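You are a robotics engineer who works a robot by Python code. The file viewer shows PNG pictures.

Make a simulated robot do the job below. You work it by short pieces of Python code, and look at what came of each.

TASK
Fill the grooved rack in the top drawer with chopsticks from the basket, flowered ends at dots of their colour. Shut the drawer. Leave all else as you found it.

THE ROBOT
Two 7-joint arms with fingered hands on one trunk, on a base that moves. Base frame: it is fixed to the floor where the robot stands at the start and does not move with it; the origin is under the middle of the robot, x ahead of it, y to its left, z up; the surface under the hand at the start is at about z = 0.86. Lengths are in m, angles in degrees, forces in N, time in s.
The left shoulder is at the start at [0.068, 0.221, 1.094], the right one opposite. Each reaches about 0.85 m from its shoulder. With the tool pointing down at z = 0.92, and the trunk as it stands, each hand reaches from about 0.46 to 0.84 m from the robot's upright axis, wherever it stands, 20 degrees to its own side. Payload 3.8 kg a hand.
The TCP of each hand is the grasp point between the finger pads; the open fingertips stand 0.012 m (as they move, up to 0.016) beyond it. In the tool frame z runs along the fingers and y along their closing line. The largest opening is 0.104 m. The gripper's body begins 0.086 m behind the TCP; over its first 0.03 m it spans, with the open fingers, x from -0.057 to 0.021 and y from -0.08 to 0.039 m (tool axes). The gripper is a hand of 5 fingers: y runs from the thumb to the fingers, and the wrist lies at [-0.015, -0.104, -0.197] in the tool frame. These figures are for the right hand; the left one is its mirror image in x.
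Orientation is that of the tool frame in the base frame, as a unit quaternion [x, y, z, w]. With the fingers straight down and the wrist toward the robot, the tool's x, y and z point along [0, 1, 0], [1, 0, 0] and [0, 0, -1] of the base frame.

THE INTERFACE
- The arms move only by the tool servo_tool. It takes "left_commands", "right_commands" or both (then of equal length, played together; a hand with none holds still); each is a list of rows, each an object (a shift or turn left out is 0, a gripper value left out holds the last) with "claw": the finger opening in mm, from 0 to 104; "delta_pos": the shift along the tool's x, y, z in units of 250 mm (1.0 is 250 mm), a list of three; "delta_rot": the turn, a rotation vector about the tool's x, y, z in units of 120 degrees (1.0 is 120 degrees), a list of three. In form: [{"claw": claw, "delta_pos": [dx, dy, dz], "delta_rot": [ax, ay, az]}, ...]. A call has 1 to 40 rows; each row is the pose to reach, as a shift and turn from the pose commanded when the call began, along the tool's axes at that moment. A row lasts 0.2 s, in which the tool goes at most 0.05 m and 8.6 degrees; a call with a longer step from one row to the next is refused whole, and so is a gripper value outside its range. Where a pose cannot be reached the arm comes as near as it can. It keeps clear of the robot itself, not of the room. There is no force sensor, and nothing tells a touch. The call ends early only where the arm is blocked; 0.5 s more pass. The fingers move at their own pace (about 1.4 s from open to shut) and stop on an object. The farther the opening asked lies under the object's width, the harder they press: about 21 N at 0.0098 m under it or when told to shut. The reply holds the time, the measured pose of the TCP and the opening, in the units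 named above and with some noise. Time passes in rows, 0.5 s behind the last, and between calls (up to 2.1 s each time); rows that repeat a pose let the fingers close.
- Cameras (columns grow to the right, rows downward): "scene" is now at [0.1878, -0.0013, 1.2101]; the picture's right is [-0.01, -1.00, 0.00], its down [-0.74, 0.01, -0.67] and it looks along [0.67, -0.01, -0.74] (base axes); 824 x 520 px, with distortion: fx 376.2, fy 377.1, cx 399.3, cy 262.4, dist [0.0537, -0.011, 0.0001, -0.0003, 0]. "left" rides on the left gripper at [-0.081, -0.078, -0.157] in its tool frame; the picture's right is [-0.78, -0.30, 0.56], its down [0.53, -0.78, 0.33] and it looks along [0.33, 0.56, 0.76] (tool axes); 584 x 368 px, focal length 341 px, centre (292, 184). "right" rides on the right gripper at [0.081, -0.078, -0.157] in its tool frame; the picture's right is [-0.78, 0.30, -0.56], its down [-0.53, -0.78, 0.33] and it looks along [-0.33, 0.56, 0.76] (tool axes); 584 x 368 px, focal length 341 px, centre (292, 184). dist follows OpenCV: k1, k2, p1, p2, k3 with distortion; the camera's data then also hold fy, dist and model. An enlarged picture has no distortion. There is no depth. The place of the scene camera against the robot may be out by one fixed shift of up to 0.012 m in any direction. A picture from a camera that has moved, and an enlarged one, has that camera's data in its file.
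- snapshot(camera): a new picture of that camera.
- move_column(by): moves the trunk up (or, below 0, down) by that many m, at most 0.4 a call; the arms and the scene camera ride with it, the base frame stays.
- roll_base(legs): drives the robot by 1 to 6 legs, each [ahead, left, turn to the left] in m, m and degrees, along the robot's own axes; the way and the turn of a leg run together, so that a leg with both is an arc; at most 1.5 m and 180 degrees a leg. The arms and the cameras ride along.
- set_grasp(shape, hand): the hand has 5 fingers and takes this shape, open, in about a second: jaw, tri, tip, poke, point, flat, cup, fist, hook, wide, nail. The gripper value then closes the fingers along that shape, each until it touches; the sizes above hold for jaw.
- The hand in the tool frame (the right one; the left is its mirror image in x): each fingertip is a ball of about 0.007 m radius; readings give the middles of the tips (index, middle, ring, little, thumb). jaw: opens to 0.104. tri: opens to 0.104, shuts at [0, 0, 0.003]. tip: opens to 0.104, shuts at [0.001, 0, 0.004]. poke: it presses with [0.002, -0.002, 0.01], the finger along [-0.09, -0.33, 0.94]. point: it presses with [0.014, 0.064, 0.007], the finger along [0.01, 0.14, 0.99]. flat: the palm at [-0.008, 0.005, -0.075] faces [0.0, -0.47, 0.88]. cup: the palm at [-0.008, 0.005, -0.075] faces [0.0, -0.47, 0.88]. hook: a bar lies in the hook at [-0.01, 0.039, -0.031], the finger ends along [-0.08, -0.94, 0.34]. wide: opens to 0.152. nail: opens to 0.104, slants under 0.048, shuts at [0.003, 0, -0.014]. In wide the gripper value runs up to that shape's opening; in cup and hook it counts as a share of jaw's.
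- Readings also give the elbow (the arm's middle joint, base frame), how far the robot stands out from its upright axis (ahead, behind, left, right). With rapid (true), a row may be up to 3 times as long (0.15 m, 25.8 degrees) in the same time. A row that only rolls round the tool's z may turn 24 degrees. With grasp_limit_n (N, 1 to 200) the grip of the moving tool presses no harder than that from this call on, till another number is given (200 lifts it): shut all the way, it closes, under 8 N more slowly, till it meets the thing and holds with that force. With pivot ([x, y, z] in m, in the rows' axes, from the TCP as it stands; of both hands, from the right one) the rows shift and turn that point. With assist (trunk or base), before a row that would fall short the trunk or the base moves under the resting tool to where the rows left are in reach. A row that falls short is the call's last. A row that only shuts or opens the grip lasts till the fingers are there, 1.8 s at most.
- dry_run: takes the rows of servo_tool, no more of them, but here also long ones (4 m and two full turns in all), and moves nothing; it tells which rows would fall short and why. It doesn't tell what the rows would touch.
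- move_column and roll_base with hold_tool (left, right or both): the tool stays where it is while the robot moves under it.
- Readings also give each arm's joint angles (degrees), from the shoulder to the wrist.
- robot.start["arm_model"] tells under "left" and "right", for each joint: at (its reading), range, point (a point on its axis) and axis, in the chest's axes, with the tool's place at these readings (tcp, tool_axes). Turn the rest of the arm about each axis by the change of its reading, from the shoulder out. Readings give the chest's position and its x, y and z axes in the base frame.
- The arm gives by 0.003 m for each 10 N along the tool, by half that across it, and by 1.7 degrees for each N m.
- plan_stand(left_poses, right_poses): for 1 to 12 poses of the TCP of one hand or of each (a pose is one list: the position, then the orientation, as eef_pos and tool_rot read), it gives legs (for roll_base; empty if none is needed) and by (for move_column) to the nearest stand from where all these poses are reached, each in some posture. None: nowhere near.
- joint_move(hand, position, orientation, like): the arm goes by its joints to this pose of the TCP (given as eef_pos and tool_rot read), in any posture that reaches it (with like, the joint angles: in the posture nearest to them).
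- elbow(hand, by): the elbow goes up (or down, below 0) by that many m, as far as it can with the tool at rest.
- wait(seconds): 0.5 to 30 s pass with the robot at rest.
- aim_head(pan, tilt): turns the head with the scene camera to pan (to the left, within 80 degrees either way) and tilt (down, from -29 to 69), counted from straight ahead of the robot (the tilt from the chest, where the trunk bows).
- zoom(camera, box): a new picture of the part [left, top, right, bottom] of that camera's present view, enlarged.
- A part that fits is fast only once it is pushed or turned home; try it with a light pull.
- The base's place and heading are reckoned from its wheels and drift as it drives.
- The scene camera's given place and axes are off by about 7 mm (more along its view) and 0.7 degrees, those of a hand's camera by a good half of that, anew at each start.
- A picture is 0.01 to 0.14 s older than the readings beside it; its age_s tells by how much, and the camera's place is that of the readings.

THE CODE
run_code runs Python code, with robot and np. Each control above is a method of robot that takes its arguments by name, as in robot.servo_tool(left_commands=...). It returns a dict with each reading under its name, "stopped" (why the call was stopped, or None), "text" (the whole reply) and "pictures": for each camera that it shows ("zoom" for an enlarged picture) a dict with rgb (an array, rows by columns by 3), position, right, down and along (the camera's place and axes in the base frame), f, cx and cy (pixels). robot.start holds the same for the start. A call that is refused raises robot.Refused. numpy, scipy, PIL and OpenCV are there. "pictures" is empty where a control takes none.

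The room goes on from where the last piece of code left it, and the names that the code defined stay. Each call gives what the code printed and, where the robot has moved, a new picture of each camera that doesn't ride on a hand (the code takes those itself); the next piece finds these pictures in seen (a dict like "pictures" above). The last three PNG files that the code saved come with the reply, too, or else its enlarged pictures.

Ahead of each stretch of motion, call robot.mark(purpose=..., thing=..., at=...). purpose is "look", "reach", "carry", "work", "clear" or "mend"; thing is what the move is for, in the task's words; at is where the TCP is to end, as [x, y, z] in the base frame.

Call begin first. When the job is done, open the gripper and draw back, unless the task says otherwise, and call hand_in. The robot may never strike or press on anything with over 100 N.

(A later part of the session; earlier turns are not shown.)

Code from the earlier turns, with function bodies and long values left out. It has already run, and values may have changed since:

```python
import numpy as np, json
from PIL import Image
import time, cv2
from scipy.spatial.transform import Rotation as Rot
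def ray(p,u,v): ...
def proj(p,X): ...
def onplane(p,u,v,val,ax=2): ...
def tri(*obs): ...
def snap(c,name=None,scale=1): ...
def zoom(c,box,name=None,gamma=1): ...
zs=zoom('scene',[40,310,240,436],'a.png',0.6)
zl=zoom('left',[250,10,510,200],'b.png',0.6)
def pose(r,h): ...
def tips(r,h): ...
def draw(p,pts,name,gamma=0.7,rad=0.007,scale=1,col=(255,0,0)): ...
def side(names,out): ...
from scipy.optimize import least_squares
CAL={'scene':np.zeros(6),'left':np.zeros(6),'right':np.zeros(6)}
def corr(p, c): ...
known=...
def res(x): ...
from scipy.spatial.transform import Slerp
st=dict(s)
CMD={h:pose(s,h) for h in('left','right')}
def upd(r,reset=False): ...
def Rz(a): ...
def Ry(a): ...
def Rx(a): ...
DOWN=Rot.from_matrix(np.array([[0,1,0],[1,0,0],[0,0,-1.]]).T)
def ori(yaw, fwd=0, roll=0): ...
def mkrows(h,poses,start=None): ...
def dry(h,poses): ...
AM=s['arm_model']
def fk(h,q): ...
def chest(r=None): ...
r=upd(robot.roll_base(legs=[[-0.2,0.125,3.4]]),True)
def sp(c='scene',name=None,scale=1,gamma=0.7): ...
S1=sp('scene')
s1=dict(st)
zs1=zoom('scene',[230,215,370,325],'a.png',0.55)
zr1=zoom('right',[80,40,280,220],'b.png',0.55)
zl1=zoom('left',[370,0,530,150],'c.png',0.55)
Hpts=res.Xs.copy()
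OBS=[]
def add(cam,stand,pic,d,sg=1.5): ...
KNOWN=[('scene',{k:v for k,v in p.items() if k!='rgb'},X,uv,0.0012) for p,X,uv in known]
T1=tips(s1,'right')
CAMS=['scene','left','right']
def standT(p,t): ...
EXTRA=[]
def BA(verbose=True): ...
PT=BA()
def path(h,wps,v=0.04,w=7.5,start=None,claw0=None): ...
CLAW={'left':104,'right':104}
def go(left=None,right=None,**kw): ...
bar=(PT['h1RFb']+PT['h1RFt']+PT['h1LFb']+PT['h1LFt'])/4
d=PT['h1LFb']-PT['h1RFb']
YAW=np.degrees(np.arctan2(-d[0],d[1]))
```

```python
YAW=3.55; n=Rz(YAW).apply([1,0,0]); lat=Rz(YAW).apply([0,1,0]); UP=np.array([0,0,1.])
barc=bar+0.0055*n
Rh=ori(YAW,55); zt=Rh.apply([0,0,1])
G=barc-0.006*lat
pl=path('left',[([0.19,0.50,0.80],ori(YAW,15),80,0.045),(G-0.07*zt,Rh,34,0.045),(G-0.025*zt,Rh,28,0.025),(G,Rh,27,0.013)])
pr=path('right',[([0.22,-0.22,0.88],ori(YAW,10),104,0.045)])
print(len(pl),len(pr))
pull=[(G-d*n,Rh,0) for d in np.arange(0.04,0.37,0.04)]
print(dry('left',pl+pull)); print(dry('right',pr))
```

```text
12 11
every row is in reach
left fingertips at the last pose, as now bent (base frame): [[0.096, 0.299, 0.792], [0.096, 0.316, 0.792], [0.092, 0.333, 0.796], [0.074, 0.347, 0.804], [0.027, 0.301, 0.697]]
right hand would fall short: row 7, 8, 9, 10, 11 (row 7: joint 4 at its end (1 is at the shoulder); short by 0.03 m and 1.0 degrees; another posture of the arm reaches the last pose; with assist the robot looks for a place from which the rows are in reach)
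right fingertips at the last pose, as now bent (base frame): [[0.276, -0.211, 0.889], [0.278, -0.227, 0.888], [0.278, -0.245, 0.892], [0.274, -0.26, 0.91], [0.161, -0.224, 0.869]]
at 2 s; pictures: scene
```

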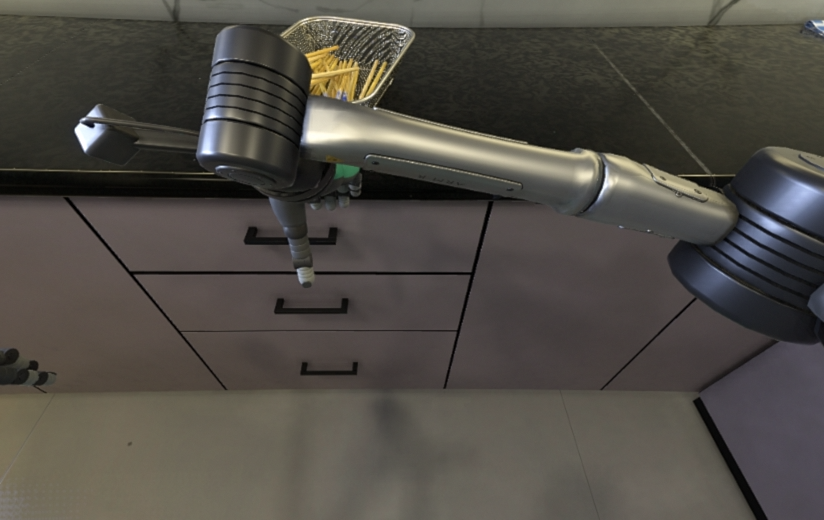

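```python
pr=path('right',[([0.315,0.02,0.895],ori(YAW,3),104,0.045),([0.30,-0.24,0.87],ori(YAW,10),104,0.045)])
t=dry('right',pr); print(len(pr),t)
if t.startswith('every row'):
    robot.mark(purpose='reach',thing='top drawer handle',at=G.tolist())
    r=go(left=pl,right=pr)
    zl2=zoom('left',[180,100,480,340],'a.png',0.6)
    zs2=zoom('scene',[200,170,400,296],'b.png',0.6)
    zb=zoom('scene',[230,10,430,136],'c.png',0.8)
```

```text
11 every row is in reach
right fingertips at the last pose, as now bent (base frame): [[0.356, -0.231, 0.879], [0.358, -0.248, 0.878], [0.358, -0.265, 0.882], [0.354, -0.28, 0.901], [0.241, -0.244, 0.859]]
left at [0.4199 0.3254 0.746 ] err [ 0.001  -0.0001 -0.0002] rot err [0.08 0.06 0.15] gap 0.0283 q [9.6, -7.7, 0.1, 92.0, -18.0, 2.0, 10.4] elbow [-0.1281, 0.3067, 0.8042]
right at [ 0.2998 -0.2411  0.8724] err [-0.0002 -0.0011  0.0024] rot err [ 0.05 -0.23 -0.29] gap 0.1036 q [75.4, 102.6, -74.9, 126.4, -122.5, 37.9, -137.4] elbow [-0.1323, -0.3886, 1.1171]
t 5.1 stopped None
at 5 s; pictures: scene, a.png, b.png, c.png
```

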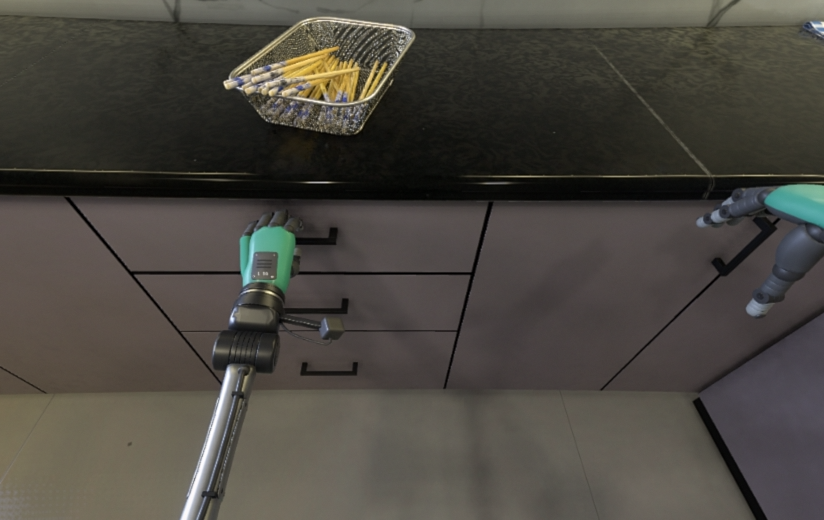

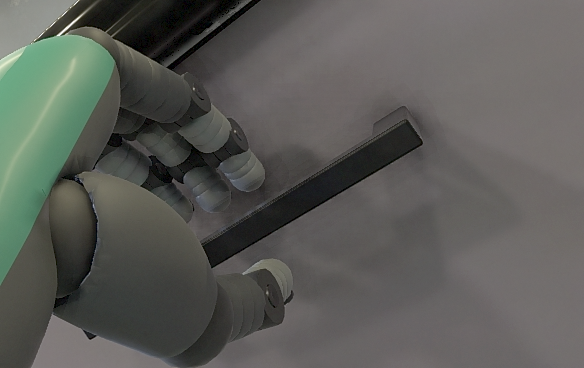

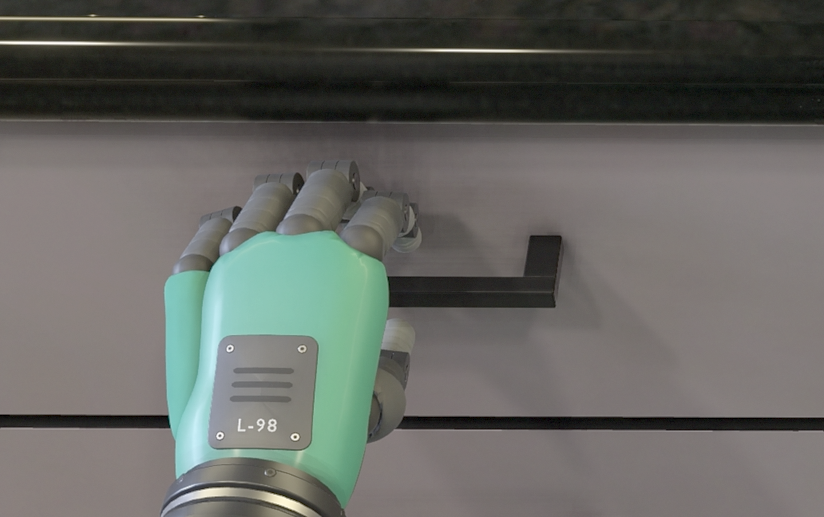

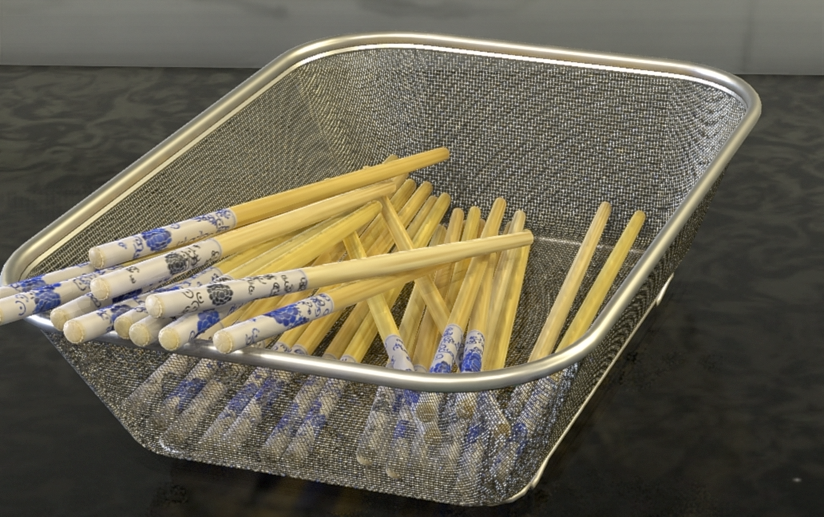

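```python
s2=dict(st)
add('left',1,zl2,dict(h1RFb=(423,144),h1RFt=(406,119)))
add('scene',1,zs2,dict(h1RTo=(561,236),h1RFb=(555,307),h1RFt=(554,293),h1RTi=(530,236)),2)
robot.mark(purpose='work',thing='top drawer',at=(G-0.27*n).tolist())
ds=[0.008,0.025,0.05,0.08,0.11,0.14,0.17,0.20,0.225,0.25,0.264,0.27]
r=go(left=[(G,Rh,0)]+[(G-d*n,Rh,0) for d in ds])
zd=zoom('scene',[0,150,520,478],'a.png',0.7)
```

```text
left at [0.1519 0.3085 0.7437] err [ 0.0024 -0.0002 -0.0025] rot err [ 0.03 -0.3  -0.07] gap 0.0059 q [-35.2, 29.8, -21.9, 126.1, 66.6, 40.1, -59.1] elbow [-0.3319, 0.4662, 0.8997]
t 11.0 stopped None
at 11 s; pictures: scene, a.png
```

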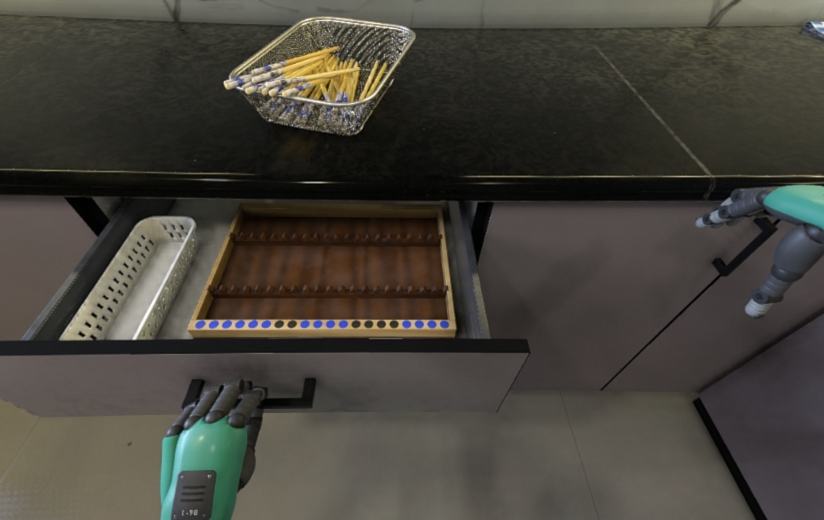

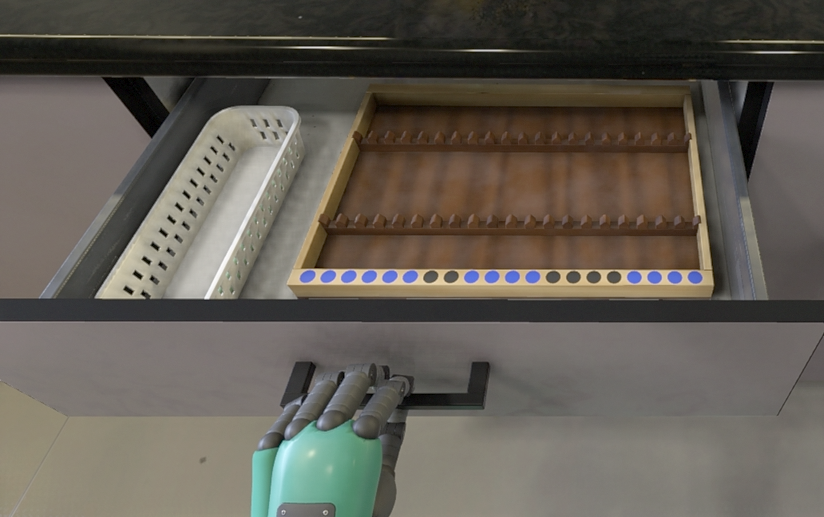

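```python
s3=dict(st)
zA1=zoom('scene',[180,240,340,345],'a.png',0.7)
zA2=zoom('scene',[310,240,470,345],'b.png',0.7)
zA3=zoom('scene',[310,165,470,265],'c.png',0.6)
zA4=zoom('scene',[180,165,340,265])
zA5=zoom('scene',[170,330,330,430])
SA=snap('scene');LA=snap('left');RA=snap('right')
print(st['chest position'],st['chest axes'],SA['position'],S1['position'])
```

```text
[-0.1757, 0.122, 1.1026] [[0.9771, 0.0621, -0.2034], [-0.0636, 0.998, -0.0004], [0.203, 0.0134, 0.9791]] [-0.0162  0.1307  1.2102] [-0.0159  0.1293  1.2097]
at 11 s; pictures: a.png, b.png, c.png
```

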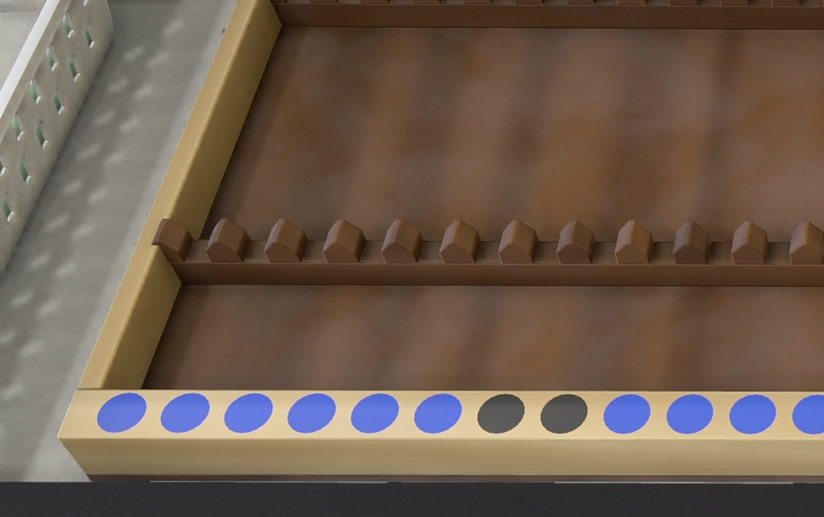

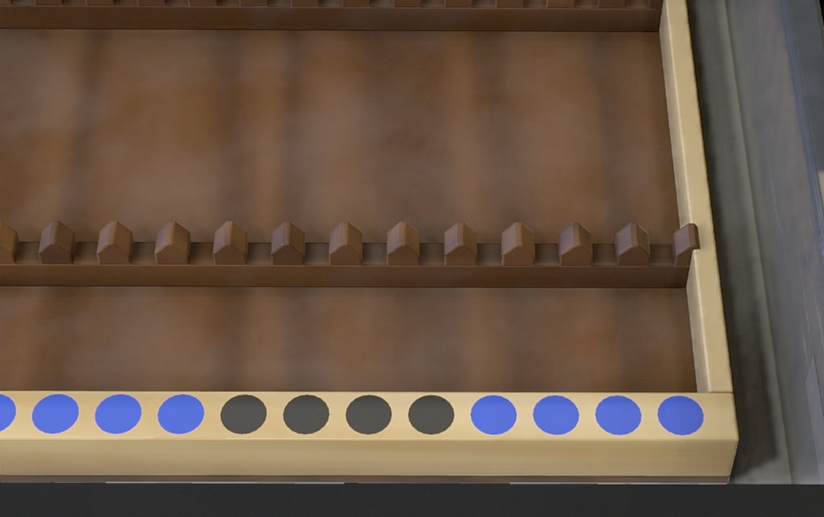

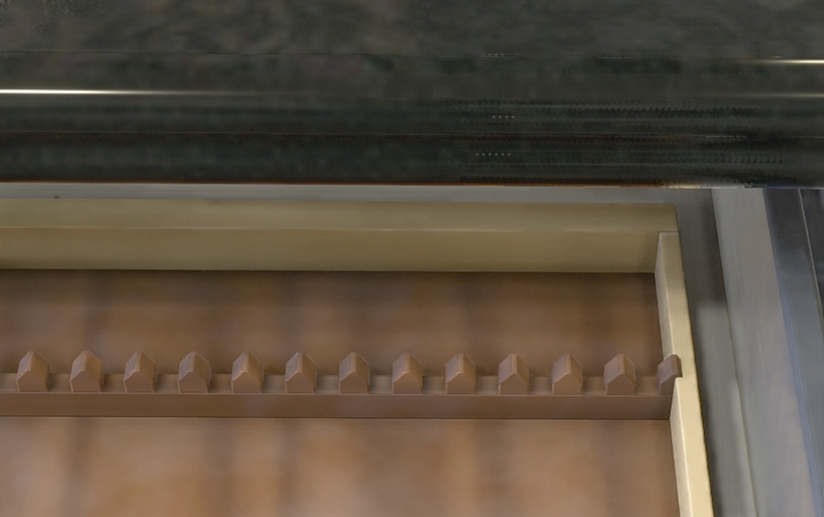

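```python
def C(p,c='scene'): return corr(p,CAL[c])
O=np.array([0.4131,0.3311,0])  # cabinet frame origin: shut handle's front middle
def cab(X): X=np.array(X)-O; return np.stack([X@n,X@lat,X[...,2]],-1)
def wor(a,b,z): return O+a*n+b*lat+z*UP
for z in(0.66,0.68,0.70):
    print(z,[cab(onplane(C(p),u,v,z)).round(3).tolist() for p,u,v in[(zA1,121,412),(zA2,680,415),(zA2,735,440),(zA3,678,204),(zA3,660,233),(zA2,700,393)]])
print('counter edge',cab(onplane(C(SA),350,176,0.86)),cab(onplane(C(SA),350,200,0.825)))
print('drawer front top',cab(onplane(C(SA),528,352,0.815)),cab(onplane(C(SA),526,339,0.815)))
print(dry('left',[(G-d*n,Rh,0) for d in (0.30,0.33,0.36,0.39,0.42,0.45)]))
```

```text
0.66 [[-0.104, 0.146, 0.66], [-0.104, -0.259, 0.66], [-0.114, -0.276, 0.66], [0.204, -0.279, 0.66], [0.185, -0.269, 0.66], [-0.095, -0.266, 0.66]]
0.68 [[-0.116, 0.134, 0.68], [-0.117, -0.255, 0.68], [-0.126, -0.273, 0.68], [0.181, -0.275, 0.68], [0.162, -0.266, 0.68], [-0.108, -0.263, 0.68]]
0.7 [[-0.129, 0.122, 0.7], [-0.129, -0.252, 0.7], [-0.138, -0.269, 0.7], [0.157, -0.271, 0.7], [0.139, -0.262, 0.7], [-0.121, -0.259, 0.7]]
counter edge [ 0.0314 -0.1062  0.86  ] [ 0.0178 -0.1042  0.825 ]
drawer front top [-0.2364 -0.3266  0.815 ] [-0.2198 -0.3282  0.815 ]
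every row is in reach
left fingertips at the last pose, as now bent (base frame): [[-0.024, 0.291, 0.75], [-0.025, 0.309, 0.75], [-0.026, 0.325, 0.752], [-0.04, 0.339, 0.757], [-0.035, 0.296, 0.738]]
at 11 s; pictures: scene
```

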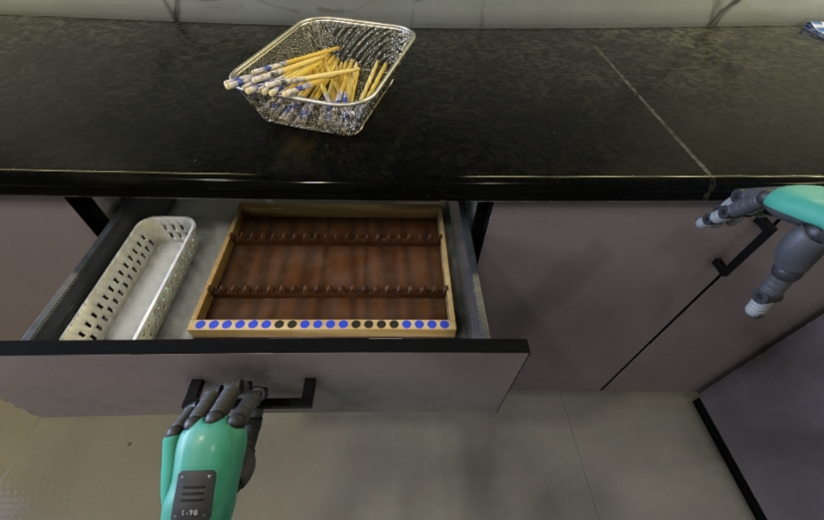

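```python
robot.mark(purpose='look',thing='room between top drawer and trunk',at=CMD['left'][0].tolist())
r=upd(robot.aim_head(pan=-0.8,tilt=69))
print(r['text'])
SD=sp('scene','a.png',1.5,0.6)
print({k:v for k,v in SD.items() if k!='rgb'})
```

```text
clock: 12.3
left_eef_pos: [0.1519, 0.3085, 0.7437]
left_tool_rot: [0.608, 0.645, 0.336, 0.318]
left_finger_gap: 0.0058
left_shape: jaw
left_fingertips: [[-0.007, 0.0064, 0.0032], [0.0113, 0.006, 0.0033], [0.0283, 0.008, 0.0016], [0.0419, 0.0046, -0.0127], [-0.0016, -0.0104, 0.0015]]
left_joint angles: [-35.1, 29.8, -22.0, 126.1, 66.6, 40.1, -59.1]
left_elbow: [-0.3286, 0.4695, 0.9001]
right_eef_pos: [0.3012, -0.2406, 0.8715]
right_tool_rot: [0.684, 0.724, 0.064, 0.061]
right_finger_gap: 0.1036
right_shape: jaw
right_fingertips: [[0.0063, 0.057, 0.0027], [-0.0111, 0.0592, 0.0043], [-0.0282, 0.0585, 0.0], [-0.0432, 0.0568, -0.0188], [-0.0002, -0.0594, 0.0019]]
right_joint angles: [75.3, 102.5, -75.0, 126.3, -122.6, 37.9, -137.3]
right_elbow: [-0.1323, -0.3886, 1.1171]
trunk travel left (down, up): [-0.177, 0.279]
robot x, y, heading: [-0.2077, 0.1176, 3.7]
stands out: [0.554, 0.379, 0.429, 0.577]
chest position: [-0.1758, 0.122, 1.1026]
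chest axes: [[0.9771, 0.0621, -0.2033], [-0.0635, 0.998, -0.0005], [0.2029, 0.0134, 0.9791]]
head pan, tilt: [-0.8, 68.8]
{'position': array([-0.066 ,  0.1282,  1.1705]), 'right': array([ 0.0499, -0.9987,  0.0034]), 'down': array([-0.9852, -0.0498, -0.1639]), 'along': array([ 0.1638,  0.0049, -0.9865]), 'f': 376.2, 'cx': 399.3, 'cy': 262.4, 'fy': 377.1, 'dist': array([ 0.0537, -0.011 ,  0.0001, -0.0003,  0.    ]), 'model': 'radial', 'age_s': 0.037}
at 12 s; pictures: scene, a.png
```

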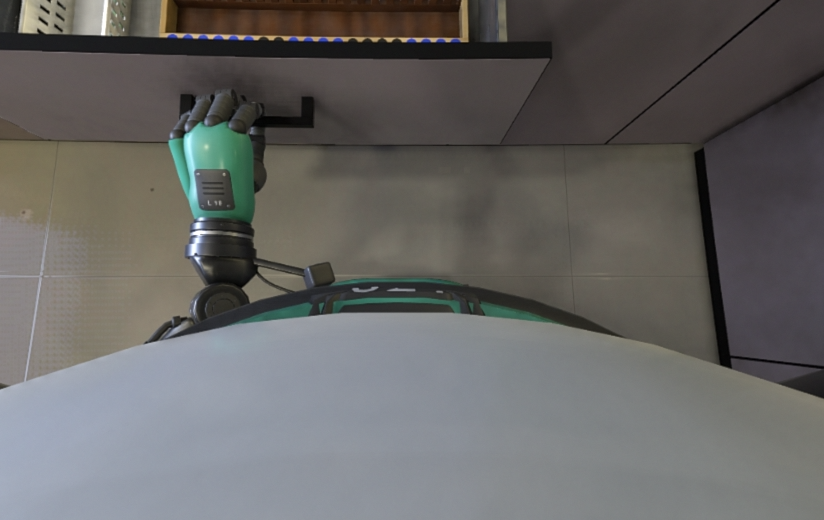

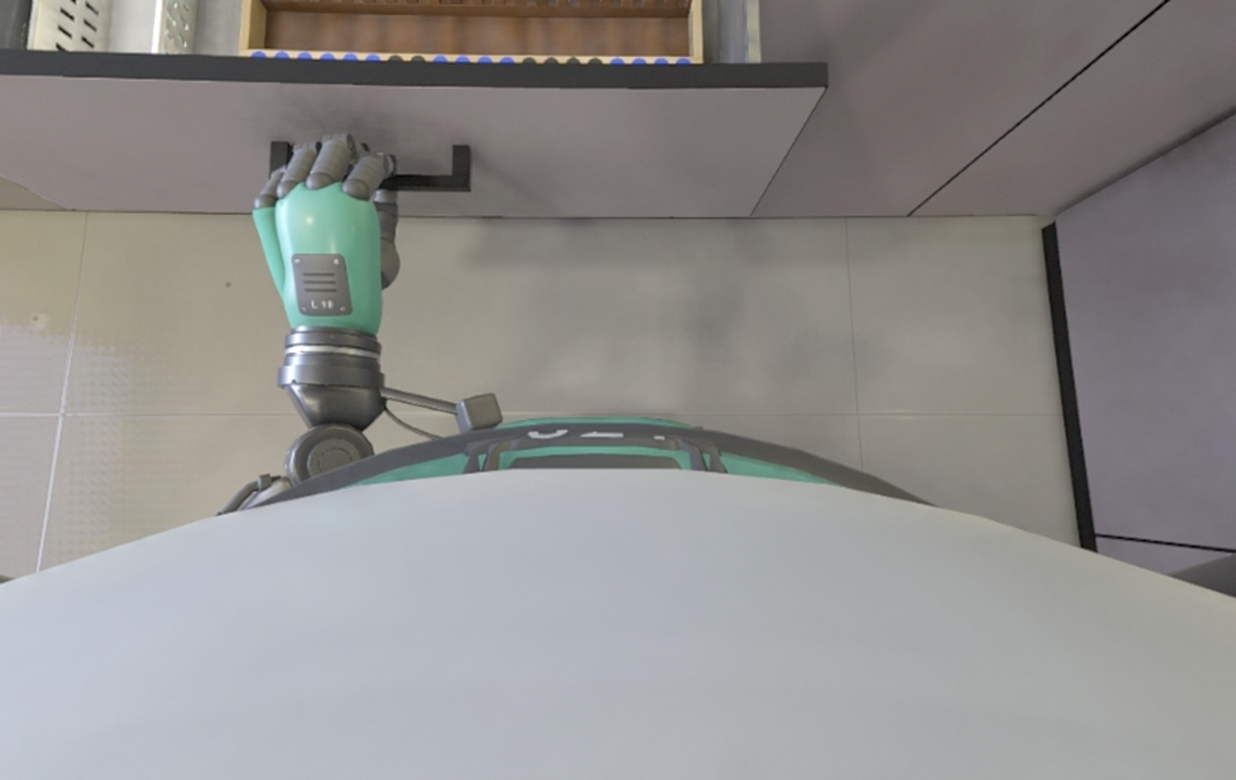

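```python
B0=np.array([-0.2077,0.1176,0]); RB=Rz(3.7)
def rel(a,l,z): return B0+RB.apply([a,l,z])
for z in(0.62,0.70,0.78):
    P=[(rel(0.35,0.25,0.74),ori(-30,55),0),(rel(0.3,0.0,z),ori(-86,70),0)]+[(rel(a,-0.02,z),ori(-86,70),0) for a in(0.25,0.2,0.16,0.12,0.08,0.04,0.0,-0.04)]
    print(z,dry('left',P).split('\n')[0])
def PQ(p,R): return [float(v) for v in p]+[float(v) for v in R.as_quat()]
def oriS(az,side,tilt=0,roll=0):
    # stick azimuth az (flower->tip); side=+1: tool y to the left of the stick, -1: to its right; tilt: wrist leans toward the flowered end; roll: about the stick
    return Rz(az)*Ry(-tilt)*Rx(roll)*Rz(90*side)*DOWN
for h,side in(('right',1),('left',-1),('left',1)):
    for tilt in (0,20):
        poses=[PQ([0.66,0.30,0.87],oriS(-20,side,tilt)),PQ([0.58,0.36,1.02],oriS(-20,side,tilt)),PQ(wor(-0.13,0.13,0.69),oriS(3.5,side,tilt)),PQ(wor(-0.13,-0.25,0.69),oriS(3.5,side,tilt)),PQ(wor(-0.13,-0.05,0.9),oriS(3.5,side,tilt))]
        r=robot.plan_stand(**{h+'_poses':poses}); print(h,side,tilt,r['text'])
```

```text
0.62 left hand would fall short: row 5, 6, 7, 8, 9, 10 (row 5: the arm would meet the robot's body; short by 0.027 m and 0.0 degrees; no clear posture reaches the last pose from here; it does with the base -0.3 m ahead and 0.0 to the left; with assist the robot looks for a place from which the rows are in reach)
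0.7 left hand would fall short: row 5, 6, 7, 8, 9, 10 (row 5: the arm would meet the robot's body; short by 0.034 m and 0.0 degrees; no clear posture reaches the last pose from here; it does with the base 0.1 m ahead and 0.0 to the left and the trunk moved by -0.15; with assist the robot looks for a place from which the rows are in reach)
0.78 left hand would fall short: row 7, 8, 9, 10 (row 7: the arm would meet the robot's body; short by 0.024 m and 0.0 degrees; no clear posture reaches the last pose from here; it does with the base 0.1 m ahead and 0.0 to the left and the trunk moved by -0.15; with assist the robot looks for a place from which the rows are in reach)
right 1 0 legs: [[0.15, 0.0, 0.0], [0.0, 0.0, 30.0]]
by: 0.0
right 1 20 legs: [[0.15, -0.075, 0.0], [0.0, 0.0, 30.0]]
by: 0.0
left -1 0 legs: None
by: None
left -1 20 legs: [[0.15, 0.3, 0.0], [0.0, 0.0, -30.0]]
by: 0.0
left 1 0 legs: [[0.15, 0.075, 0.0], [0.0, 0.0, -30.0]]
by: 0.0
left 1 20 legs: [[0.15, 0.0, 0.0]]
by: 0.0
at 12 s; pictures: scene
```

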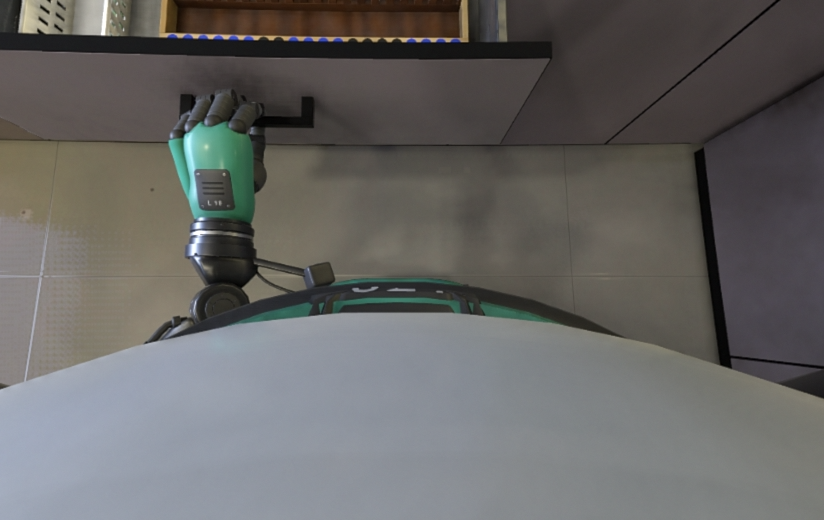

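```python
def reach(h,p,R):
    r=robot.plan_stand(**{h+'_poses':[PQ(p,R)]})
    return r.get('legs')==[] and not r.get('by')
t0=time.time()
print(robot.plan_stand(right_poses=[PQ(rel(0.5,-0.2,0.9),DOWN)]).keys(),time.time()-t0)
def probeR(azd,z):
    out=[]
    for fw,spin in((45,180),(45,90),(70,90),(70,180)):
        R=Rz(3.7+azd+180)*Ry(-fw)*DOWN*Rz(spin)
        f=lambda rr: reach('right',rel(rr*np.cos(np.radians(azd)),rr*np.sin(np.radians(azd)),z),R)
        lo,hi=0.0,0.28
        if not f(hi): out.append(None); continue
        for _ in range(5):
            m=(lo+hi)/2
            if f(m): hi=m
            else: lo=m
        out.append(round(hi,3))
    return out
for azd in(0,-45):
    for z in(0.63,0.72,0.81):
        print(azd,z,probeR(azd,z),round(time.time()-t0))
        if time.time()-t0>200: break
```

```text
dict_keys(['stopped', 'text', 'legs', 'by', 'pictures']) 0.1802515983581543
0 0.63 [0.219, None, None, None] 2
0 0.72 [0.131, 0.166, None, 0.158] 6
0 0.81 [0.131, 0.079, 0.053, 0.079] 11
-45 0.63 [None, 0.193, 0.193, 0.263] 14
-45 0.72 [None, 0.193, 0.201, 0.228] 18
-45 0.81 [None, 0.254, 0.114, 0.263] 22
at 12 s; pictures: scene
```

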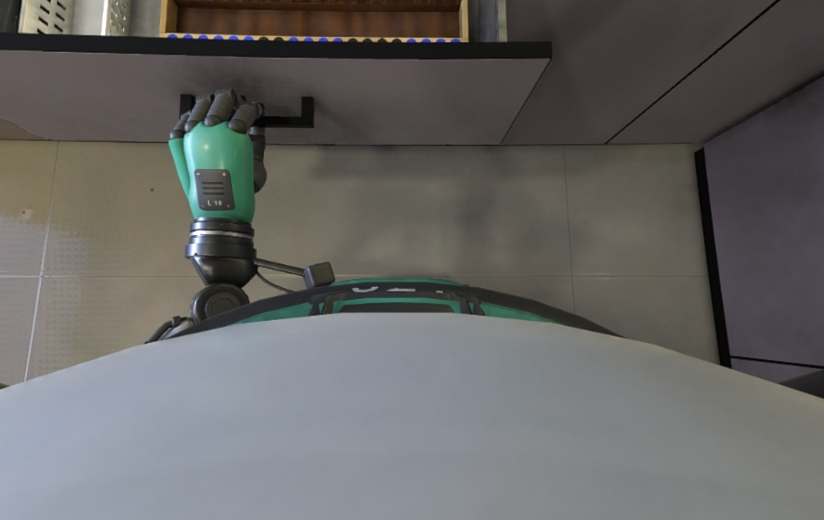

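```python
def virt(poses,stand):
    Bc=np.array([stand[0],stand[1],0]);Rc=Rz(stand[2]);x,y,hd=st['robot x, y, heading'];Bn=np.array([x,y,0]);Rn=Rz(hd)
    return [(Bn+Rn.apply(Rc.inv().apply(np.array(p)-Bc)),Rn*Rc.inv()*R,c) for p,R,c in poses]
def cycle(tilt):
    o=lambda az:oriS(az,1,tilt)
    P=[([0.50,0.2,1.0],o(-25)),([0.60,0.33,1.03],o(-25)),([0.68,0.38,0.87],o(-5)),([0.66,0.36,0.9],o(-45)),([0.67,0.20,0.868],o(0)),([0.6,0.25,1.02],o(-10)),
       (wor(-0.14,0.135,0.95),o(3.5)),(wor(-0.08,0.135,0.69),o(3.5)),(wor(-0.14,0.135,0.9),o(3.5)),([0.55,0.3,1.02],o(-20)),(wor(-0.14,-0.05,0.97),o(3.5)),(wor(-0.09,-0.05,0.69),o(3.5)),(wor(-0.14,-0.255,0.92),o(3.5)),(wor(-0.09,-0.255,0.69),o(3.5))]
    return [(np.array(p),R,20) for p,R in P]
import re
t0=time.time()
for hd in(30,45,60):
  for y in(0.12,0.22,0.32):
    for tilt in (0,20):
        t=dry('right',virt(cycle(tilt),(-0.135-(y-0.33)*0.062,y,hd))).split('\n')[0]
        print(hd,y,tilt,t[:150].replace('right hand would fall short',''))
print(time.time()-t0)
```

```text
30 0.12 0 : row 1, 2, 3, 4, 5, 6, 7, 8, 9, 10, 11, 12, 13, 14 (row 1: joint 7 at its end (1 is at the shoulder); short by 0.035 m and
30 0.12 20 : row 2, 3, 4, 5, 6, 7, 10, 11, 13, 14 (row 2: joint 7 at its end (1 is at the shoulder); short by 0.101 m and 0.0 degrees;
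30 0.22 0 : row 1, 2, 3, 4, 5, 6, 7, 8, 9, 10, 11, 12, 13, 14 (row 1: joint 2, 5 at its end (1 is at the shoulder); short by 0.063 m 
30 0.22 20 : row 1, 2, 3, 4, 5, 6, 7, 10, 11, 12, 13, 14 (row 1: joint 7 at its end (1 is at the shoulder); short by 0.049 m and 13.0 
30 0.32 0 : row 1, 2, 3, 4, 5, 6, 7, 8, 9, 10, 11, 12, 13, 14 (row 1: joint 2, 5 at its end (1 is at the shoulder); short by 0.027 m 
30 0.32 20 : row 1, 2, 3, 4, 5, 6, 7, 8, 10, 11, 12, 13, 14 (row 1: joint 2, 5 at its end (1 is at the shoulder); short by 0.054 m and
45 0.12 0 : row 1, 2, 3, 4, 5, 6, 7, 10, 11, 12, 13, 14 (row 1: joint 7 at its end (1 is at the shoulder); short by 0.032 m and 6.0 d
45 0.12 20 : row 2, 3, 4, 5, 6, 7, 8, 9, 10, 11, 12, 13, 14 (row 2: joint 7 at its end (1 is at the shoulder); short by 0.061 m and 0.
45 0.22 0 : row 1, 2, 3, 4, 7, 8, 10, 11, 12, 13, 14 (row 1: joint 2, 5 at its end (1 is at the shoulder); short by 0.067 m and 10.0 
45 0.22 20 : row 1, 2, 3, 4, 5, 6, 7, 8, 10, 11, 12, 13, 14 (row 1: joint 7 at its end (1 is at the shoulder); short by 0.056 m and 10
45 0.32 0 : row 1, 2, 7, 8, 9, 10, 11, 12, 13, 14 (row 1: joint 2, 5 at its end (1 is at the shoulder); short by 0.081 m and 7.0 degr
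45 0.32 20 : row 1, 2, 3, 4, 5, 6, 7, 8, 9, 10, 11, 12, 13, 14 (row 1: joint 7 at its end (1 is at the shoulder); short by 0.127 m and
60 0.12 0 : row 1, 2, 3, 4, 5, 6, 7, 10, 11, 12, 13, 14 (row 1: joint 7 at its end (1 is at the shoulder); short by 0.081 m and 5.0 d
60 0.12 20 : row 1, 2, 3, 4, 5, 6, 7, 10, 11, 12, 13, 14 (row 1: joint 7 at its end (1 is at the shoulder); short by 0.024 m and 3.0 d
60 0.22 0 : row 1, 2, 3, 4, 5, 6, 7, 10, 11, 12, 13, 14 (row 1: joint 7 at its end (1 is at the shoulder); short by 0.165 m and 7.0 d
60 0.22 20 : row 1, 2, 3, 4, 5, 6, 7, 8, 9, 10, 11, 12, 13, 14 (row 1: joint 7 at its end (1 is at the shoulder); short by 0.124 m and
60 0.32 0 : row 1, 2, 7, 8, 9, 10, 11, 12, 13 (row 1: joint 2, 5 at its end (1 is at the shoulder); short by 0.217 m and 7.0 degrees;
60 0.32 20 : row 1, 2, 3, 4, 5, 6, 7, 8, 9, 10, 11, 12, 13, 14 (row 1: joint 7 at its end (1 is at the shoulder); short by 0.222 m and
16.18524980545044
at 12 s; pictures: scene
```

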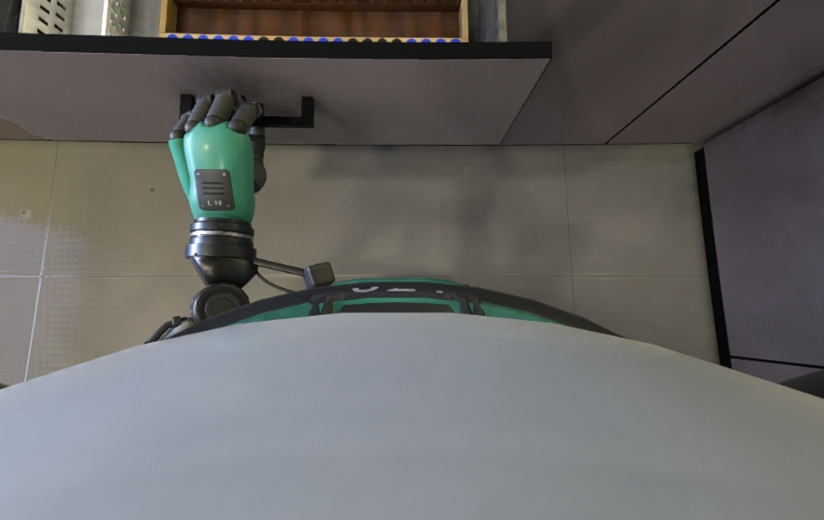

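```python
MOD={}
for h in('left','right'):
    m=AM[h];A=np.array(m['axis']);A=A/np.linalg.norm(A,axis=1)[:,None]
    U,_,Vt=np.linalg.svd(np.array(m['tool_axes']).T)
    Ks=[np.array([[0,-a[2],a[1]],[a[2],0,-a[0]],[-a[1],a[0],0]]) for a in A]
    MOD[h]=(A,np.array(m['point']),np.radians(m['at']),np.radians(m['range']),np.array(m['tcp']),U@Vt,Ks,[K@K for K in Ks])
I3=np.eye(3)
def fkj(h,q):
    A,Pn,q0,rg,tcp,TA,Ks,K2=MOD[h];R=I3;t=np.zeros(3);ax=np.empty((7,3));ps=np.empty((7,3));d=q-q0;sn=np.sin(d);cs=1-np.cos(d)
    for i in range(7):
        ax[i]=R@A[i];ps[i]=R@Pn[i]+t
        R=R@(I3+sn[i]*Ks[i]+cs[i]*K2[i]);t=ps[i]-R@Pn[i]
    p=R@tcp+t
    return p,R@TA,np.vstack([np.cross(ax,p-ps).T,ax.T]),ps
def ik(h,p,Rm,q,it=60,k=0.3):
    rg=MOD[h][3];mid=rg.mean(1);hw=(rg[:,1]-rg[:,0])/2;q=q.copy()
    for i in range(it):
        pp,RR,J,ps=fkj(h,q);er=cv2.Rodrigues(Rm@RR.T)[0].ravel();e=np.r_[p-pp,0.3*er];J[3:]*=0.3
        Jp=J.T@np.linalg.inv(J@J.T+(1e-4+0.05*e@e)*np.eye(6))
        u=(q-mid)/hw;g=-k*u**3*(i<it-6)
        dq=Jp@e+(g-Jp@(J@g));mx=np.abs(dq).max()
        if mx>0.35:dq*=0.35/mx
        q=np.clip(q+dq,rg[:,0],rg[:,1])
    return q,np.linalg.norm(e),np.degrees(np.minimum(q-rg[:,0],rg[:,1]-q).min())
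CH_P=np.array([0.0315,0.001,1.1025]);CH_R=Ry(11.7)
def tochest(p,R,stand,dz=0):
    Rc=Rz(stand[2])*CH_R;pc=np.array([stand[0],stand[1],dz])+Rz(stand[2]).apply(CH_P)
    return Rc.inv().apply(np.array(p)-pc),(Rc.inv()*R).as_matrix()
def branches(h,p,Rm,nn=25,seed=0):
    rs=np.random.RandomState(seed);rg=MOD[h][3];out=[]
    for _ in range(nn):
        q,e,mg=ik(h,p,Rm,rs.uniform(rg[:,0],rg[:,1]),80)
        if e<1e-3 and not any(np.abs(q-o[0]).max()<0.5 for o in out): out.append((q,mg))
    return out
stand=(-0.13,0.25,45)
for q,mg in branches('right',*tochest([0.55,0.3,1.0],oriS(-20,1,15),stand)): print(np.degrees(q).round(),round(mg))
def evalc(h,poses,stand,q,dz=0):
    mgs=[];qs=[]
    for p,R,c in poses:
        q,e,mg=ik(h,*tochest(p,R,stand,dz),q,25);mgs.append(round(mg) if e<1.5e-3 else -round(e*1000));qs.append(np.degrees(q))
    return mgs,np.array(qs)
```

```text
[  9. 143. -20. 106. -19.  26. 129.] 4
[ 20. 119. -11. 106. -65.  42. 160.] 12
[ 18.  86.  12. 106.  85. -70. -14.] 38
[  91.  -17.   63.  106.  -43. -110.  -99.] 5
[133. -21. 105. 106. 102.  79.  64.] 2
[ 49.  92. -22. 106.  89. -65. -14.] 38
at 12 s; pictures: none, as the robot has not moved
```

```python
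qg=np.radians([30,88,0,106,87,-68,-14])
for hd in(20,35,50,65):
  for y in(0.15,0.25,0.35):
    for tilt in (0,20):
        stand=(-0.135-(y-0.33)*0.062,y,hd)
        mgs,qs=evalc('right',cycle(tilt),stand,qg)
        print(hd,y,tilt,mgs)
```

```text
20 0.15 0 [35, -2, -100, -38, -56, -50, -304, -253, -315, -204, -374, -353, -424, -365]
20 0.15 20 [36, 36, -62, -23, 29, 39, 34, 32, 34, 41, 10, 31, -50, 21]
20 0.25 0 [33, 33, -71, 17, -52, -134, -340, -317, -352, -236, -403, -367, -435, -349]
20 0.25 20 [36, 40, -26, 38, 35, 37, 22, 44, 21, 40, -4, 23, 1, 25]
20 0.35 0 [31, 29, -64, -157, -59, -128, -379, -350, -389, -243, -432, -366, -415, -318]
20 0.35 20 [37, 37, 9, -241, 25, 32, 7, 31, 6, 40, -31, 21, 13, 27]
35 0.15 0 [36, 33, -57, -169, -11, 25, 36, 51, 36, 35, 9, 30, 1, 25]
35 0.15 20 [28, 36, 18, 47, 48, 39, 27, 48, 27, 38, -19, 20, -85, 14]
35 0.25 0 [39, 21, -169, 7, -116, 24, 16, 0, 14, 31, 2, 25, 9, 32]
35 0.25 20 [25, 22, -37, 8, 8, 36, 9, -15, 8, 32, -90, 14, -13, 22]
35 0.35 0 [23, 32, -145, 15, -125, 30, 7, 10, 6, 42, 3, 25, 3, 25]
35 0.35 20 [28, 36, 1, 21, 9, 48, -51, 5, -64, 41, -76, 14, 11, 33]
50 0.15 0 [27, 32, -127, 17, 5, 41, 18, 1, 16, 42, -9, 21, -11, 22]
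50 0.15 20 [19, 31, 4, 17, 38, 49, 12, -6, 10, 38, -108, 11, -100, 13]
50 0.25 0 [17, 46, -47, 34, 8, 31, 7, 8, -36, 10, -48, 18, -169, 28]
50 0.25 20 [19, 46, 17, 31, 42, 31, -30, 7, -40, 33, -163, 8, -215, 23]
50 0.35 0 [9, 28, -6, 57, -6, 13, -25, 22, -36, 18, 0, 22, 0, 20]
50 0.35 20 [15, 30, 51, 52, 32, 22, -135, 12, -163, 23, -82, 12, 7, 27]
65 0.15 0 [13, 31, 5, 56, 27, 18, 10, 12, -43, 2, -59, 15, -270, 24]
65 0.15 20 [12, 44, 63, 51, 37, 32, 2, 23, 1, 30, -181, 6, -198, 16]
65 0.25 0 [7, 37, 44, 41, 28, 31, -27, 21, -42, 26, -41, 16, -280, -34]
65 0.25 20 [0, 31, 48, 41, 29, 22, -140, 12, -173, 19, -99, 7, 3, 30]
65 0.35 0 [2, 28, 31, 32, -9, -222, -490, -406, -485, -258, -361, -384, -395, -291]
65 0.35 20 [-45, 20, 38, 29, 27, 16, -166, 7, -169, -129, -301, 1, 7, 27]
at 12 s; pictures: none, as the robot has not moved
```

```python
def cyc2(pick,az,b,tilt,D=0.35):
    o=lambda az,t=tilt:oriS(az,1,t)
    ag=0.245-D   # grip place along the rack
    pk=np.array(pick)
    w=[(pk+[-0.04,0,0.12],o(az),20),(pk,o(az),20),(pk+[-0.02,0,0.12],o(az),20),(wor(-0.03,0.5*b,0.98),o(0,tilt-10),20),(wor(-0.15,b,0.89),o(3.5,tilt-12),20),(wor(ag,b,0.69),o(3.5),20),(wor(ag-0.01,b,0.80),o(3.5,tilt-10),20),(wor(-0.06,0.7*b,0.90),o(0,tilt-10),20),(wor(0.08,0.3*b,1.0),o(-10,tilt),20)]
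    return w
PATHS={}
for tilt in(10,20):
    w=cyc2([0.68,0.39,0.87],-14,0.135,tilt)+cyc2([0.58,0.33,0.93],-40,-0.1,tilt)+cyc2([0.66,0.23,0.868],-10,-0.255,tilt)
    PATHS[tilt]=path('right',w[1:],v=0.05,w=10,start=w[0][:2],claw0=20)
def evald(h,poses,stand,q,dz=0):
    q,e,mg=ik(h,*tochest(*poses[0][:2],stand,dz),q,60)
    mgs=[];qs=[];es=[]
    for p,R,c in poses:
        q,e,mg=ik(h,*tochest(p,R,stand,dz),q,10,k=0.08);mgs.append(mg);es.append(e);qs.append(np.degrees(q))
    qs=np.array(qs)
    return np.array(mgs),np.array(es),qs
t0=time.time()
for dz in(0,0.08):
 for hd in(20,32,45):
  for y in(0.12,0.2,0.28):
    out=[]
    for tilt in(10,20):
        stand=(-0.135-(y-0.33)*0.062,y,hd)
        mgs,es,qs=evald('right',PATHS[tilt],stand,qg,dz)
        out.append(f'tilt{tilt}: marg {mgs.min():.0f} err {es.max()*1000:.0f} j4 {qs[:,3].min():.0f}-{qs[:,3].max():.0f} step {np.abs(np.diff(qs,axis=0)).max():.0f}')
    print(dz,hd,y,out)
print(time.time()-t0)
```

```text
0 20 0.12 ['tilt10: marg 0 err 381 j4 2-136 step 28', 'tilt20: marg 0 err 446 j4 2-8 step 13']
0 20 0.2 ['tilt10: marg 0 err 429 j4 2-4 step 10', 'tilt20: marg 0 err 446 j4 2-6 step 12']
0 20 0.28 ['tilt10: marg 0 err 428 j4 2-7 step 10', 'tilt20: marg 1 err 1 j4 11-143 step 26']
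0 32 0.12 ['tilt10: marg 1 err 43 j4 22-143 step 28', 'tilt20: marg 0 err 477 j4 2-26 step 22']
0 32 0.2 ['tilt10: marg 2 err 11 j4 5-142 step 36', 'tilt20: marg 0 err 50 j4 39-144 step 22']
0 32 0.28 ['tilt10: marg 1 err 0 j4 34-143 step 20', 'tilt20: marg 0 err 60 j4 53-144 step 37']
0 45 0.12 ['tilt10: marg 0 err 39 j4 28-144 step 21', 'tilt20: marg 0 err 92 j4 48-144 step 45']
0 45 0.2 ['tilt10: marg 0 err 57 j4 49-144 step 35', 'tilt20: marg 0 err 136 j4 63-144 step 34']
0 45 0.28 ['tilt10: marg 0 err 79 j4 58-144 step 18', 'tilt20: marg 0 err 143 j4 70-144 step 39']
0.08 20 0.12 ['tilt10: marg 0 err 412 j4 2-123 step 31', 'tilt20: marg 0 err 441 j4 2-5 step 16']
0.08 20 0.2 ['tilt10: marg 0 err 64 j4 2-131 step 37', 'tilt20: marg 0 err 433 j4 2-6 step 15']
0.08 20 0.28 ['tilt10: marg 12 err 39 j4 24-132 step 19', 'tilt20: marg 3 err 11 j4 12-139 step 31']
0.08 32 0.12 ['tilt10: marg 4 err 43 j4 29-140 step 23', 'tilt20: marg 0 err 28 j4 5-144 step 46']
0.08 32 0.2 ['tilt10: marg 0 err 20 j4 2-138 step 29', 'tilt20: marg 0 err 35 j4 33-144 step 31']
0.08 32 0.28 ['tilt10: marg 5 err 0 j4 28-139 step 19', 'tilt20: marg 0 err 46 j4 50-144 step 52']
0.08 45 0.12 ['tilt10: marg 0 err 5 j4 18-144 step 19', 'tilt20: marg 0 err 124 j4 44-144 step 40']
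0.08 45 0.2 ['tilt10: marg 0 err 15 j4 46-144 step 49', 'tilt20: marg 0 err 85 j4 59-144 step 35']
0.08 45 0.28 ['tilt10: marg 0 err 28 j4 55-143 step 18', 'tilt20: marg 0 err 88 j4 68-144 step 46']
14.36498212814331
at 12 s; pictures: none, as the robot has not moved
```

```python
BEST={}
def probe2(azd,z,best):
    for fw in(30,60,90):
      for da in(-50,0,50):
        for spin in(0,90,180,270):
          for h,sg in(('right',1),('right',-1)):
            a=azd*sg
            R=Rz(3.7+a+180+da)*Ry(-fw)*DOWN*Rz(spin)
            while best>0.03:
                rr=best-0.012;p=rel(rr*np.cos(np.radians(a)),rr*np.sin(np.radians(a)),z)
                pc,Rm=tochest(p,R,(B0[0],B0[1],3.7))
                if reach(h,p,R): best=rr
                else: break
    return round(best,3)
t0=time.time()
for azd,z in((-28,0.64),(-28,0.745),(-45,0.64)):
    BEST[azd,z]=probe2(azd,z,0.21);print(azd,z,BEST[azd,z],round(time.time()-t0))
```

```text
-28 0.64 0.21 15
-28 0.745 0.126 31
-45 0.64 0.198 46
at 12 s; pictures: scene
```

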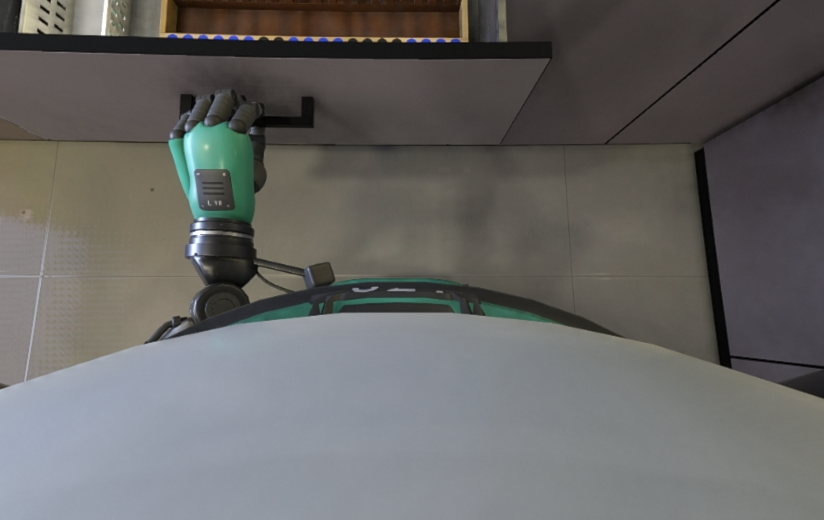

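```python
t0=time.time()
for azd,z in((-28,0.64),(-15,0.64),(0,0.64),(-28,0.69)):
    BEST[azd,z]=probe2(azd,z,0.26);print(azd,z,BEST[azd,z],round(time.time()-t0))
SDc=C(SD)
for uv in[(400,278),(335,284),(450,281),(470,287)]:
    print(uv,[RB.inv().apply(onplane(SDc,*uv,z)-B0).round(3).tolist() for z in(0.55,0.62,0.68)])
zk=zoom('scene',[300,240,500,366],'a.png',0.6)
print(cab(onplane(SDc,500,144,0.635)),cab(onplane(SDc,550,58,0.815)))
```

```text
-28 0.64 0.224 19
-15 0.64 0.188 40
0 0.64 0.176 60
-28 0.69 0.176 76
(400, 278) [[0.203, -0.005, 0.55], [0.196, -0.004, 0.62], [0.19, -0.004, 0.68]]
(335, 284) [[0.194, 0.102, 0.55], [0.188, 0.09, 0.62], [0.182, 0.08, 0.68]]
(450, 281) [[0.198, -0.088, 0.55], [0.191, -0.078, 0.62], [0.185, -0.069, 0.68]]
(470, 287) [[0.188, -0.12, 0.55], [0.182, -0.106, 0.62], [0.178, -0.095, 0.68]]
[-0.2379 -0.3281  0.635 ] [-0.2341 -0.3289  0.815 ]
at 12 s; pictures: scene, a.png
```

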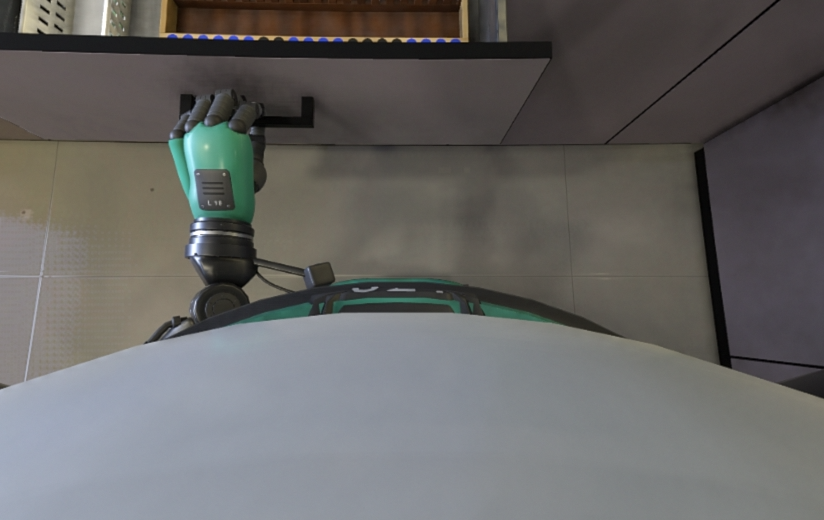

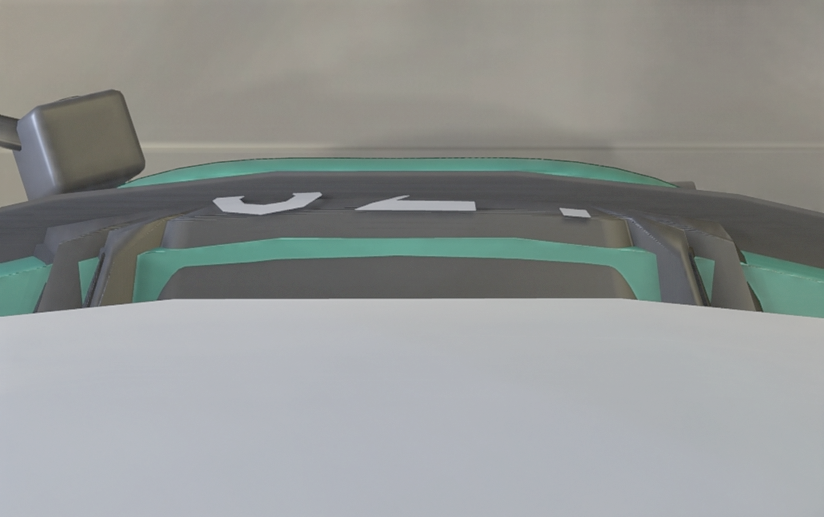

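```python
STAND=(-0.129,0.28,30.0)
now=tuple(st['robot x, y, heading'])
ready=(np.array([0.44,0.22,1.02]),oriS(-25,1,12),30)
pv=virt([ready],STAND)[0]; print(pv[0],pv[1].as_quat())
qT,e,mg=ik('right',*tochest(ready[0],ready[1],STAND),qg,80);print(np.degrees(qT),e,mg)
qN=np.radians(st['right_joint angles'])
def fromchest(p,stand): return np.array([stand[0],stand[1],0])+Rz(stand[2]).apply(CH_P+CH_R.apply(p))
for u in np.linspace(0,1,11):
    p,R,J,ps=fkj('right',qN+(qT-qN)*u)
    print(round(u,1),fromchest(p,now),fromchest(p+R@[0.081,-0.078,-0.157],now),fromchest(ps[3],now))
D=0.34
Gp=G-D*n
pl=[(G-d*n,Rh,0) for d in(0.278,0.295,0.315,0.332,D)]
rest=[(Gp,Rh,40)]+path('left',[(Gp-0.045*zt,Rh,50,0.025),(rel(0.25,0.34,0.78),ori(YAW,40),50,0.045)],start=(Gp,Rh),claw0=40)
print(len(rest),dry('left',pl+rest))
```

```text
[ 0.2758 -0.1883  1.02  ] [ 0.4305  0.8965 -0.0452  0.0942]
[ 12.8738  83.7594  24.0808 122.4188  90.0033 -76.9058  -6.9091] 1.3289389201284027e-13 21.581179586416688
0.0 [ 0.2996 -0.241   0.8721] [ 0.1909 -0.1657  1.0128] [-0.1326 -0.3901  1.1172]
0.1 [ 0.3161 -0.1515  0.9276] [ 0.212  -0.1548  1.0903] [-0.1208 -0.39    1.1199]
0.2 [ 0.3333 -0.0932  1.0134] [ 0.2331 -0.177   1.1557] [-0.1097 -0.3897  1.1206]
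0.3 [ 0.3531 -0.0792  1.107 ] [ 0.2523 -0.2212  1.1905] [-0.0996 -0.3891  1.1193]
0.4 [ 0.376  -0.1078  1.1819] [ 0.2661 -0.2665  1.1876] [-0.0908 -0.3885  1.1162]
0.5 [ 0.3984 -0.1628  1.2176] [ 0.2696 -0.2923  1.1549] [-0.0836 -0.3879  1.1117]
0.6 [ 0.4137 -0.2201  1.2073] [ 0.2595 -0.2875  1.1125] [-0.0782 -0.3874  1.1058]
0.7 [ 0.4135 -0.2567  1.1602] [ 0.2365 -0.2553  1.0829] [-0.0747 -0.3871  1.0989]
0.8 [ 0.3911 -0.2602  1.0978] [ 0.2053 -0.2105  1.081 ] [-0.0733 -0.3868  1.0914]
0.9 [ 0.3442 -0.2326  1.0448] [ 0.1727 -0.171   1.1088] [-0.0741 -0.3868  1.0834]
1.0 [ 0.2758 -0.1883  1.02  ] [ 0.145  -0.1498  1.1567] [-0.0771 -0.3868  1.0754]
7 every row is in reach
left fingertips at the last pose, as now bent (base frame): [[0.027, 0.466, 0.782], [0.026, 0.484, 0.782], [0.025, 0.501, 0.784], [0.013, 0.515, 0.793], [0.013, 0.472, 0.773]]
at 12 s; pictures: scene
```

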